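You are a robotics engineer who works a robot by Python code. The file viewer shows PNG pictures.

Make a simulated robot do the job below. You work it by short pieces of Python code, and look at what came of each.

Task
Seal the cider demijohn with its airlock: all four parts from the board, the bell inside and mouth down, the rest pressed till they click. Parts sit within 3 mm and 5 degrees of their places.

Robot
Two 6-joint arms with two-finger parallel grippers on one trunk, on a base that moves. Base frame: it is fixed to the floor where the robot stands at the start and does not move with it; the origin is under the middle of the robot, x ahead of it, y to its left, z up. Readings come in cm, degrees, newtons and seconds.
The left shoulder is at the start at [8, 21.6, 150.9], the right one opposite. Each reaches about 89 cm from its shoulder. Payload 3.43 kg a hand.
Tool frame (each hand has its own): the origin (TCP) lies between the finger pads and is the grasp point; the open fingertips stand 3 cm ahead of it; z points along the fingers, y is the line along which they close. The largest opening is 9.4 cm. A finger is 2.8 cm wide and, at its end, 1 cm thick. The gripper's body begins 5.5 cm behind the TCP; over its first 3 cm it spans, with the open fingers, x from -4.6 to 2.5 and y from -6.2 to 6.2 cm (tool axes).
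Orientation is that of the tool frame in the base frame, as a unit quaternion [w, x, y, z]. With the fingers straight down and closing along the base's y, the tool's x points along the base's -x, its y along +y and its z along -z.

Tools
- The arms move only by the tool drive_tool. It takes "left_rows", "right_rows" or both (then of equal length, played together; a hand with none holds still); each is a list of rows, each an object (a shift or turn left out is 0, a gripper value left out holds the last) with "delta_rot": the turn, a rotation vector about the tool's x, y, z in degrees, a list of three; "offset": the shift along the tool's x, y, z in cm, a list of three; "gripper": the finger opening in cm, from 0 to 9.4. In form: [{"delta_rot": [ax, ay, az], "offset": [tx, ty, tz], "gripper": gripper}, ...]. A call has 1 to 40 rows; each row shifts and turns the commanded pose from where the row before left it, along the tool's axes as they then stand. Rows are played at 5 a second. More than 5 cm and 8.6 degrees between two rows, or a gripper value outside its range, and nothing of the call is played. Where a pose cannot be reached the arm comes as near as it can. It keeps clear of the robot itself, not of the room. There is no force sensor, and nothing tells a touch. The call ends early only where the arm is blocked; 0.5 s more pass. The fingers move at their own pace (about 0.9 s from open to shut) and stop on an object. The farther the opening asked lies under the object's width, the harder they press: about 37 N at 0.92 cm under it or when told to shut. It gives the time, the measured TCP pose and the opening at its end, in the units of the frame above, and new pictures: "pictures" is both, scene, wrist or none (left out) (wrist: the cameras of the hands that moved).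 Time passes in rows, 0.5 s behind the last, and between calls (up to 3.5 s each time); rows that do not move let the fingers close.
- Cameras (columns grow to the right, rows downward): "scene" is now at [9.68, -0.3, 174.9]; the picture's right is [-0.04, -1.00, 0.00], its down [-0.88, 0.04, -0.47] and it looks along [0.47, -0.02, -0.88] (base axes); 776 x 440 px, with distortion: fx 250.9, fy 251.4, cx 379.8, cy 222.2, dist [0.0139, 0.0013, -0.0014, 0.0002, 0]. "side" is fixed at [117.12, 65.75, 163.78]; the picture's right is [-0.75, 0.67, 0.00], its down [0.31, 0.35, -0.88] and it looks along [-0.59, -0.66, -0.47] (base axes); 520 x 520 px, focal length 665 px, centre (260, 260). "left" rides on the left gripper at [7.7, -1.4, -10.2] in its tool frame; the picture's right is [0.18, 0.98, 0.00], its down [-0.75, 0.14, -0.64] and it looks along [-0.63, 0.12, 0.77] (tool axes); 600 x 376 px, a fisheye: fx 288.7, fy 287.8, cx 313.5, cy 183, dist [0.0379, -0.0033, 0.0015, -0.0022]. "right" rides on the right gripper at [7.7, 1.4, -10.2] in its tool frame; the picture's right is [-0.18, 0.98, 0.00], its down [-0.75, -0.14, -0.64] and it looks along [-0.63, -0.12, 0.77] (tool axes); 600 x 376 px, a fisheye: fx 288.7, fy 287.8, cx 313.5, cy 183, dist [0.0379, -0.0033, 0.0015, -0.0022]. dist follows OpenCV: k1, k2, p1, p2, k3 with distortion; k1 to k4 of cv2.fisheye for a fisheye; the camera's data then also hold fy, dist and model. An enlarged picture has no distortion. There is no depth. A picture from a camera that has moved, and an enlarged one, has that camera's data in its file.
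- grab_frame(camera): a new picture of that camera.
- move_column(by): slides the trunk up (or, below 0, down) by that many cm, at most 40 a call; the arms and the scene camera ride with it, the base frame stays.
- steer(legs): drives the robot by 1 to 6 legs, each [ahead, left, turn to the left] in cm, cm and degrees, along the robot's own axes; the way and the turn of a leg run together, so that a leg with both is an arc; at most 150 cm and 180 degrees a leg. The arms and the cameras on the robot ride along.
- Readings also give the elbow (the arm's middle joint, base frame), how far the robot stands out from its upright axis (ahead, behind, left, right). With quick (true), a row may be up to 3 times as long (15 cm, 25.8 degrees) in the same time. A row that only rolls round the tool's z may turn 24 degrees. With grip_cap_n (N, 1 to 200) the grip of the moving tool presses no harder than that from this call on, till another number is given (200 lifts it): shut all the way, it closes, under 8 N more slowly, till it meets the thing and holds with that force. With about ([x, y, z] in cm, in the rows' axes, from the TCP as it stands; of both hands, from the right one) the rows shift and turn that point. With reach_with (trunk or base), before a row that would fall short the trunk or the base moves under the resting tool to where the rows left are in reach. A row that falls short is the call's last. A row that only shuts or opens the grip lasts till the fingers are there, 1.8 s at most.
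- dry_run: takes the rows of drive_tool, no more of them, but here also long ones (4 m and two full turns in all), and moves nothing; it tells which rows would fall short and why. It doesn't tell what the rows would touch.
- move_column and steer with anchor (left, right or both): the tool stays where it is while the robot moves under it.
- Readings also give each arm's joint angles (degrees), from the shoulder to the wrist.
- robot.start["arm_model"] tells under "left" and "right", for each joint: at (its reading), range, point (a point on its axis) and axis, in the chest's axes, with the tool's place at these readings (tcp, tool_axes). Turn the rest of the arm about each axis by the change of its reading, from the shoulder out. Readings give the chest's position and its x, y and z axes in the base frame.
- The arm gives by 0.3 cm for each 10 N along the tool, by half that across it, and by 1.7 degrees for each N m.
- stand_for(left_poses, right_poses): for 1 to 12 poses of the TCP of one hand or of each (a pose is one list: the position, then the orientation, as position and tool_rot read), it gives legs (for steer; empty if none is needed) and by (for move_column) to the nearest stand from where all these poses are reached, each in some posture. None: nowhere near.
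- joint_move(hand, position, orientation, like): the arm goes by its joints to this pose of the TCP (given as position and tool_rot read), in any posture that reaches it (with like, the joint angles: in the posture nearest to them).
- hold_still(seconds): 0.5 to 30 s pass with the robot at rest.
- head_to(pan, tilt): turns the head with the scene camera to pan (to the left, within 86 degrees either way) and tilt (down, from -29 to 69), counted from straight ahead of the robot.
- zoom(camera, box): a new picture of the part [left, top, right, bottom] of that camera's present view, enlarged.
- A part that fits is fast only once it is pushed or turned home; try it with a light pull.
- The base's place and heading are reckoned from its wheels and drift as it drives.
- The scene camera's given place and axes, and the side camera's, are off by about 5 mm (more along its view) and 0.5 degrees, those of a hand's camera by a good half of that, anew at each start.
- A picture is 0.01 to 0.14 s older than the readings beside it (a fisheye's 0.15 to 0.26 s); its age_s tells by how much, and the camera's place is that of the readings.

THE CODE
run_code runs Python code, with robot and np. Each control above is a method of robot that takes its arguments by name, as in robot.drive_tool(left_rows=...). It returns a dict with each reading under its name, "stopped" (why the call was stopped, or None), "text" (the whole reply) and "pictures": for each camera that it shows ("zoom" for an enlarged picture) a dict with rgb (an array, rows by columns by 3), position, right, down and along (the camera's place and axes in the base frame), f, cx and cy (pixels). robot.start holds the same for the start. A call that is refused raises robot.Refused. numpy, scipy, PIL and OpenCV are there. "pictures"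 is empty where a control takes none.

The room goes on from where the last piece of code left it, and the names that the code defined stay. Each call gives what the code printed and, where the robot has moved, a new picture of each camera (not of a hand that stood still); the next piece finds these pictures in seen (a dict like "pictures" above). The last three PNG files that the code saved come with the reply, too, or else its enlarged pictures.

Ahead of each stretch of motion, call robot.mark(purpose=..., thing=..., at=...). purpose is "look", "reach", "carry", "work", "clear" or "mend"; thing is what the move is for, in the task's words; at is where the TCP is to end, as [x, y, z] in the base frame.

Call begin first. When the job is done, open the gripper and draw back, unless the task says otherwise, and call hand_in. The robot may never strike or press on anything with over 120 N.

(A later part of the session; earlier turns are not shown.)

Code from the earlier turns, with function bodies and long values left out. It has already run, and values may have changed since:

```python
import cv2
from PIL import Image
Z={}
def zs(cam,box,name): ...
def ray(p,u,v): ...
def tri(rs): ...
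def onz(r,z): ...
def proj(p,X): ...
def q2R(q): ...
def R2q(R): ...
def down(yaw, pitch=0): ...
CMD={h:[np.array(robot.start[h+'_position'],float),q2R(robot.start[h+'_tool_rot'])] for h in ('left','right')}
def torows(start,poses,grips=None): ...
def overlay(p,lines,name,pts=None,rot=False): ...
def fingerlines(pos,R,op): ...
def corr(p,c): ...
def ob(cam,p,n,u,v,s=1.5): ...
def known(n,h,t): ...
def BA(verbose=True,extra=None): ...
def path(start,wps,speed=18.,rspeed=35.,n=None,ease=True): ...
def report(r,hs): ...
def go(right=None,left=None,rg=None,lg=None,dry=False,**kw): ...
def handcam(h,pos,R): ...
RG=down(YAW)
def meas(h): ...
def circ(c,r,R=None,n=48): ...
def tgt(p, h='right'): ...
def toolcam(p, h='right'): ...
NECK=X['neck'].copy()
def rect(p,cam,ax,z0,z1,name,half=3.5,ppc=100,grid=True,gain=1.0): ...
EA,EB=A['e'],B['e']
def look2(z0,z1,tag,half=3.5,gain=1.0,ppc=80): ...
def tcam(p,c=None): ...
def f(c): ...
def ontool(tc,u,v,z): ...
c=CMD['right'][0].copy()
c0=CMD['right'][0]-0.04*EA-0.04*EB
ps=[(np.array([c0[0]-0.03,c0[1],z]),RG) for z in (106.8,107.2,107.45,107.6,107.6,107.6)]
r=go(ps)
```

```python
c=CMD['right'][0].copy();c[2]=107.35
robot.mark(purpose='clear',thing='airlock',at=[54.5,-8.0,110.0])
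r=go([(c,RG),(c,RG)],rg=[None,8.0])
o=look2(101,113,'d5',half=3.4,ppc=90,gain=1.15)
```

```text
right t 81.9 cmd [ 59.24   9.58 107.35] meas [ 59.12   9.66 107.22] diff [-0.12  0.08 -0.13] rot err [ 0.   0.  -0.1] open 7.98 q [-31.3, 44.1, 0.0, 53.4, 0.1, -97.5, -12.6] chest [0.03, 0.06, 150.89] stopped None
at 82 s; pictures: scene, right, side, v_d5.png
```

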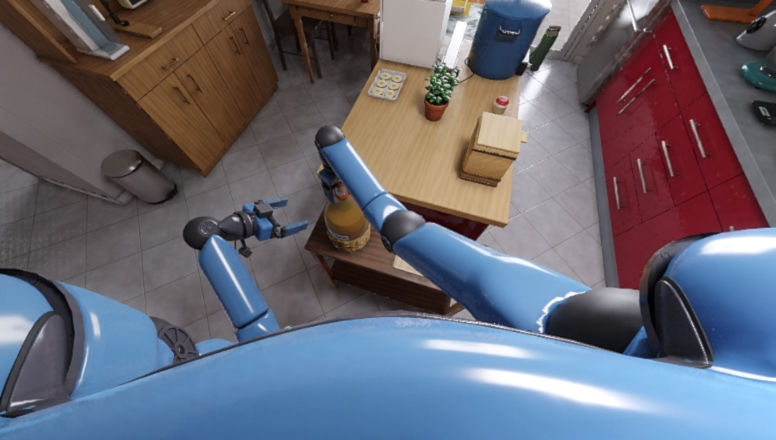

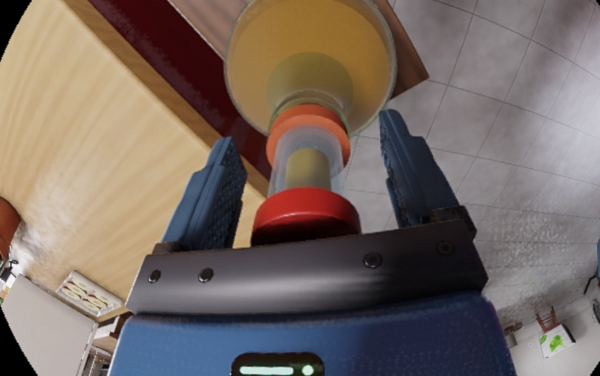

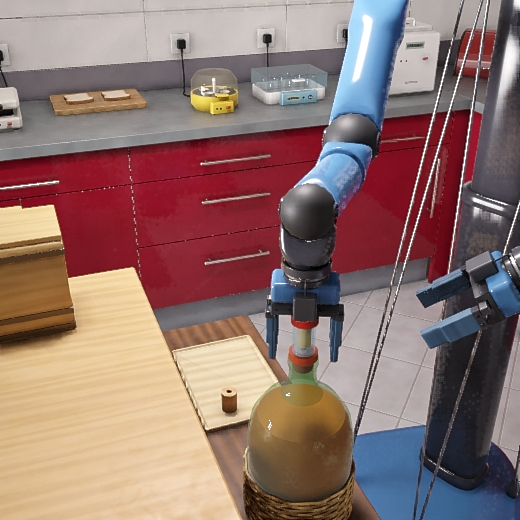

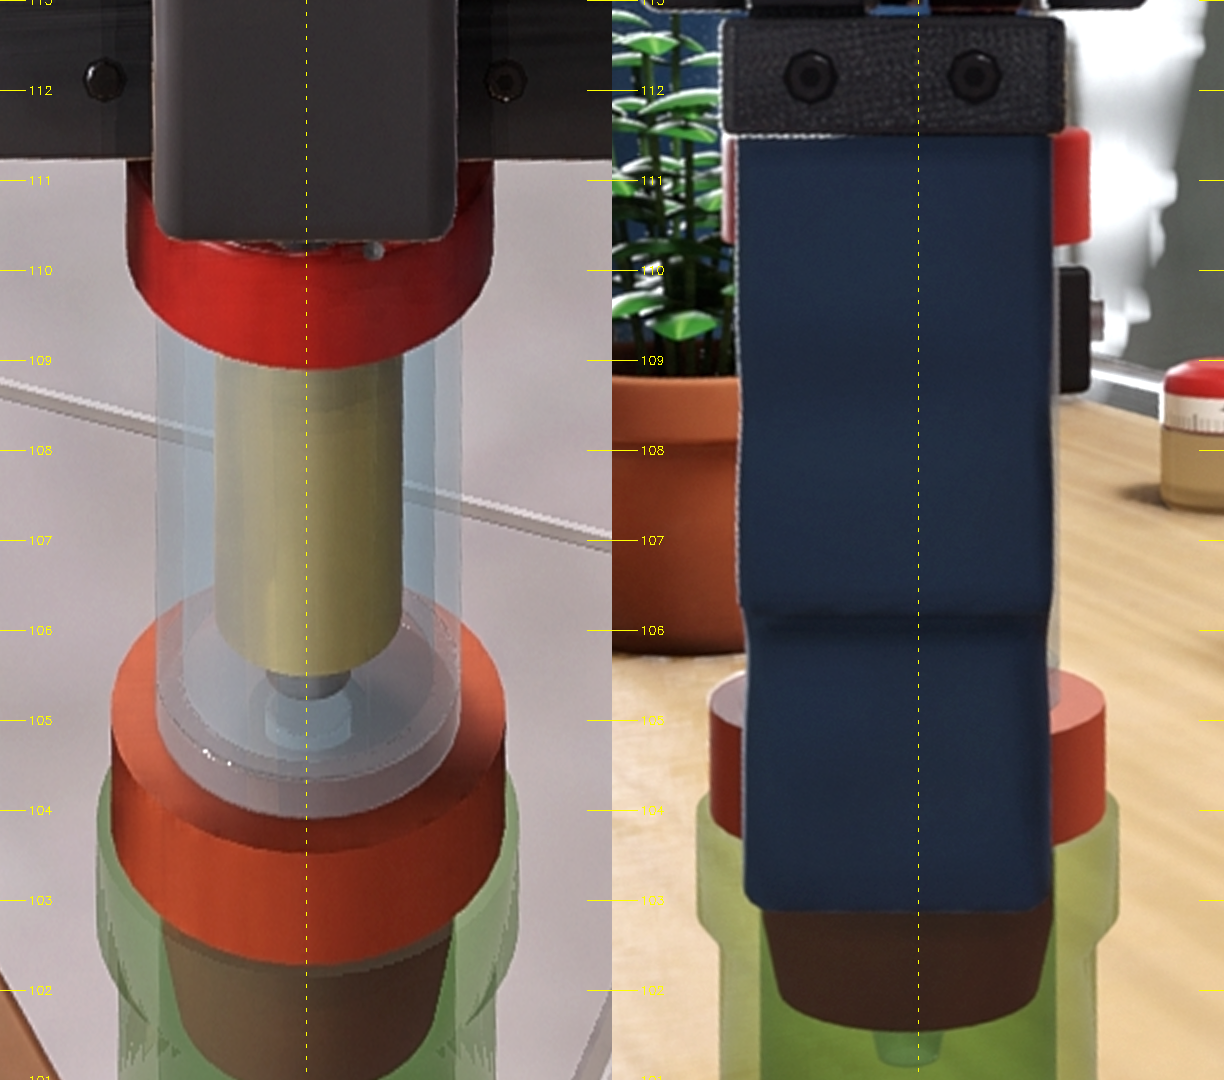

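```python
c=CMD['right'][0].copy()
end=np.array([60.5,-8.0,112.0])
ps=path(CMD['right'],[(np.array([c[0],c[1],116.3]),RG),([59.8,4.0,116.0],RG),(end,RG)],speed=12)
for p,_ in ps: print(p)
r=go(ps,dry=True)
if 'every row' in r['text']:
    robot.mark(purpose='clear',thing='airlock',at=[float(v) for v in end])
    r=go(ps)
    o=look2(100,113,'e1',half=3,ppc=95,gain=1.15)
    ims=[]
    for cam in ('side','left'):
        row=[]
        for tag in ('b5','s5','e1'):
            im=rect(Z[cam+'_'+tag],cam,NECK,101,106.5,None,half=2.7,ppc=80,gain=1.2)['im'];cv2.putText(im,tag,(200,15),0,0.6,(255,255,255),2);row.append(im)
        ims.append(np.hstack(row))
    Image.fromarray(np.vstack(ims)).save('cmp.png')
```

```text
[ 59.24   9.58 107.93]
[ 59.24   9.58 109.6 ]
[ 59.24   9.58 112.11]
[ 59.24   9.58 114.66]
[ 59.24   9.58 116.11]
[ 59.29   9.14 116.28]
[ 59.56   6.57 116.16]
[ 59.82   3.79 115.98]
[ 59.98   1.54 115.65]
[ 60.14  -0.7  115.1 ]
[ 60.28  -2.91 114.36]
[ 60.39  -5.07 113.46]
[ 60.46  -6.7  112.68]
[ 60.49  -7.68 112.17]
[ 60.5  -8.  112. ]
every row is in reach
right t 85.5 cmd [ 60.5  -8.  112. ] meas [ 60.32  -8.09 112.02] diff [-0.18 -0.09  0.02] rot err [ 0.13 -0.32 -0.06] open 7.98 q [-14.5, 34.0, 0.0, 80.0, 0.1, -113.7, -29.5] chest [-0.08, -0.01, 150.73] stopped None
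at 86 s; pictures: scene, right, side, v_e1.png, cmp.png
```

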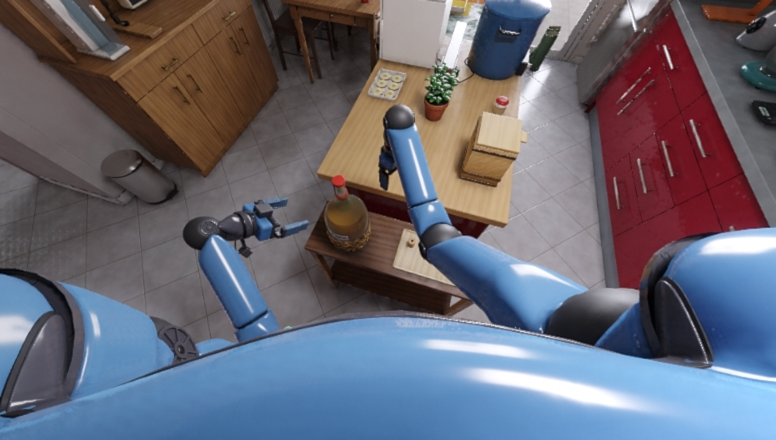

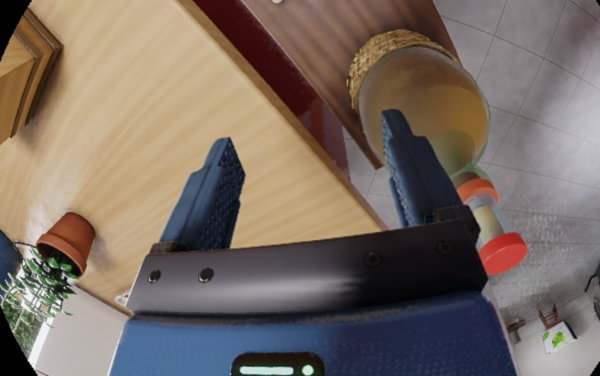

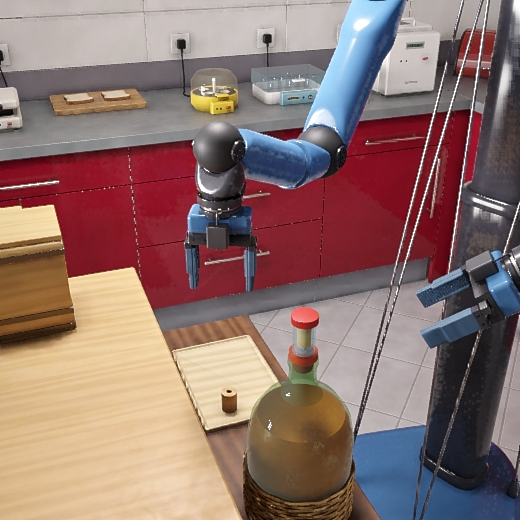

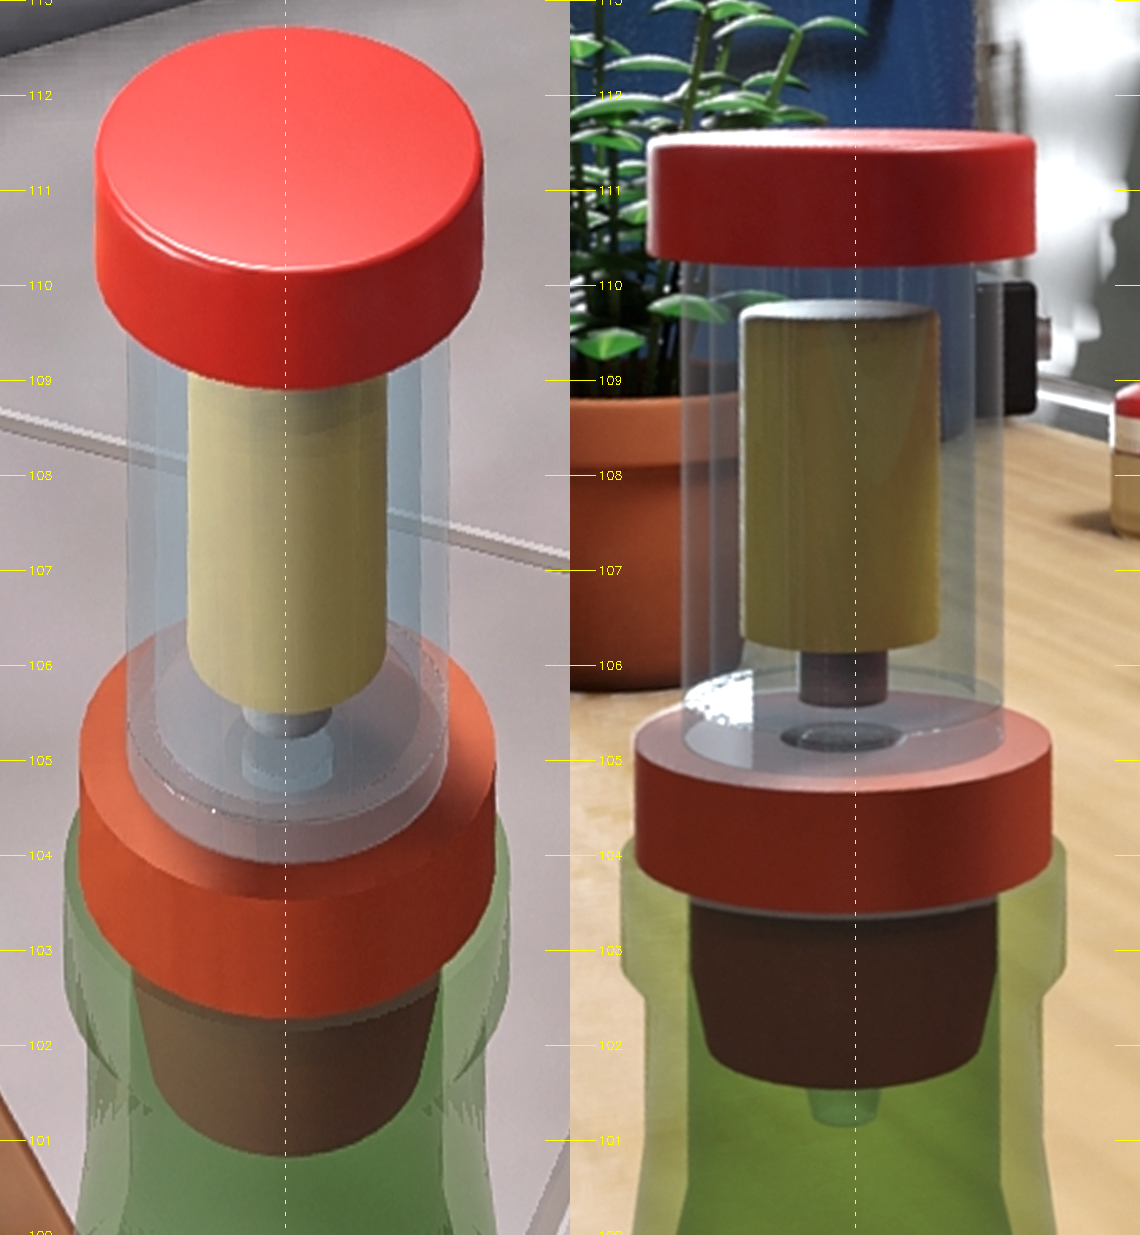

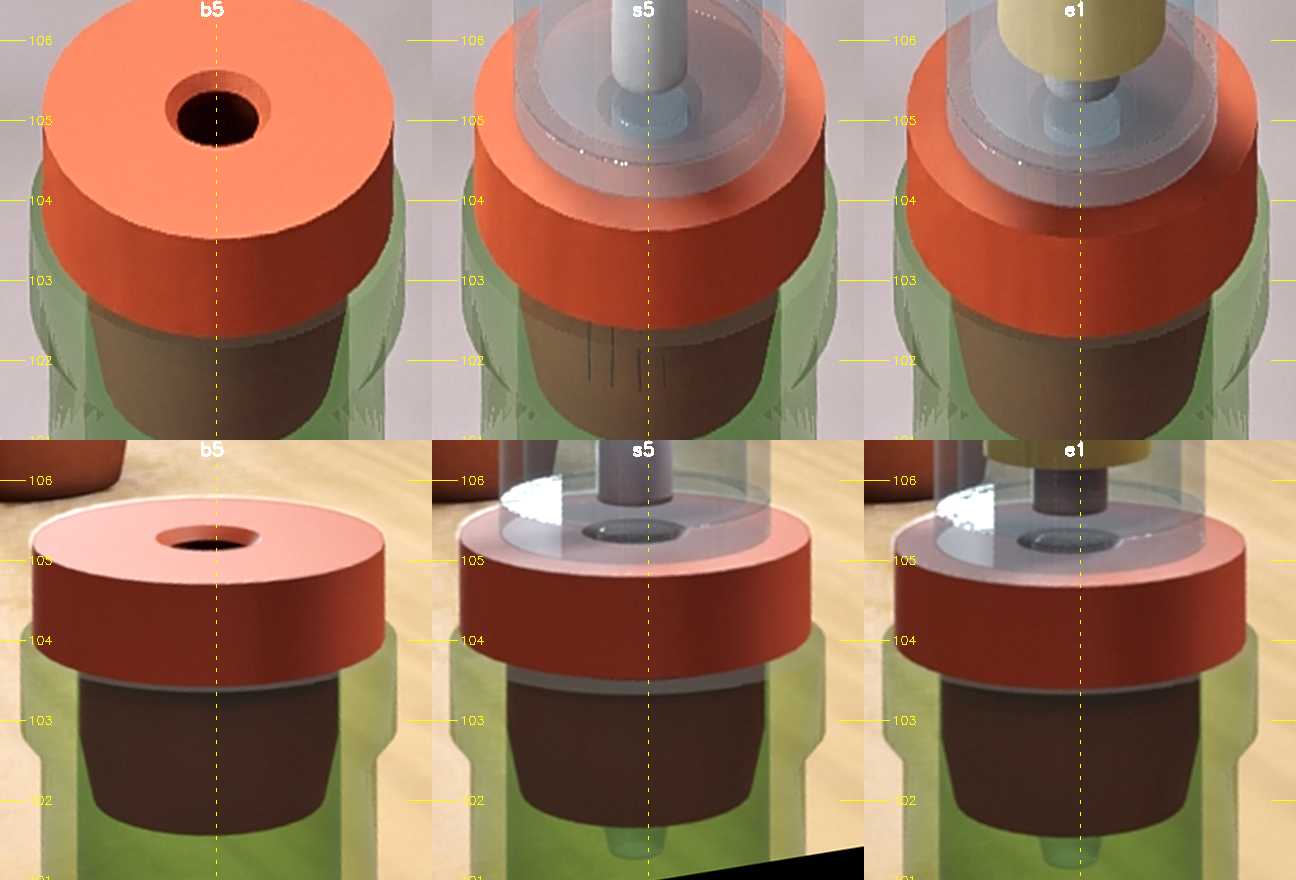

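Request:
hand_in()

```text
Handed in.
```

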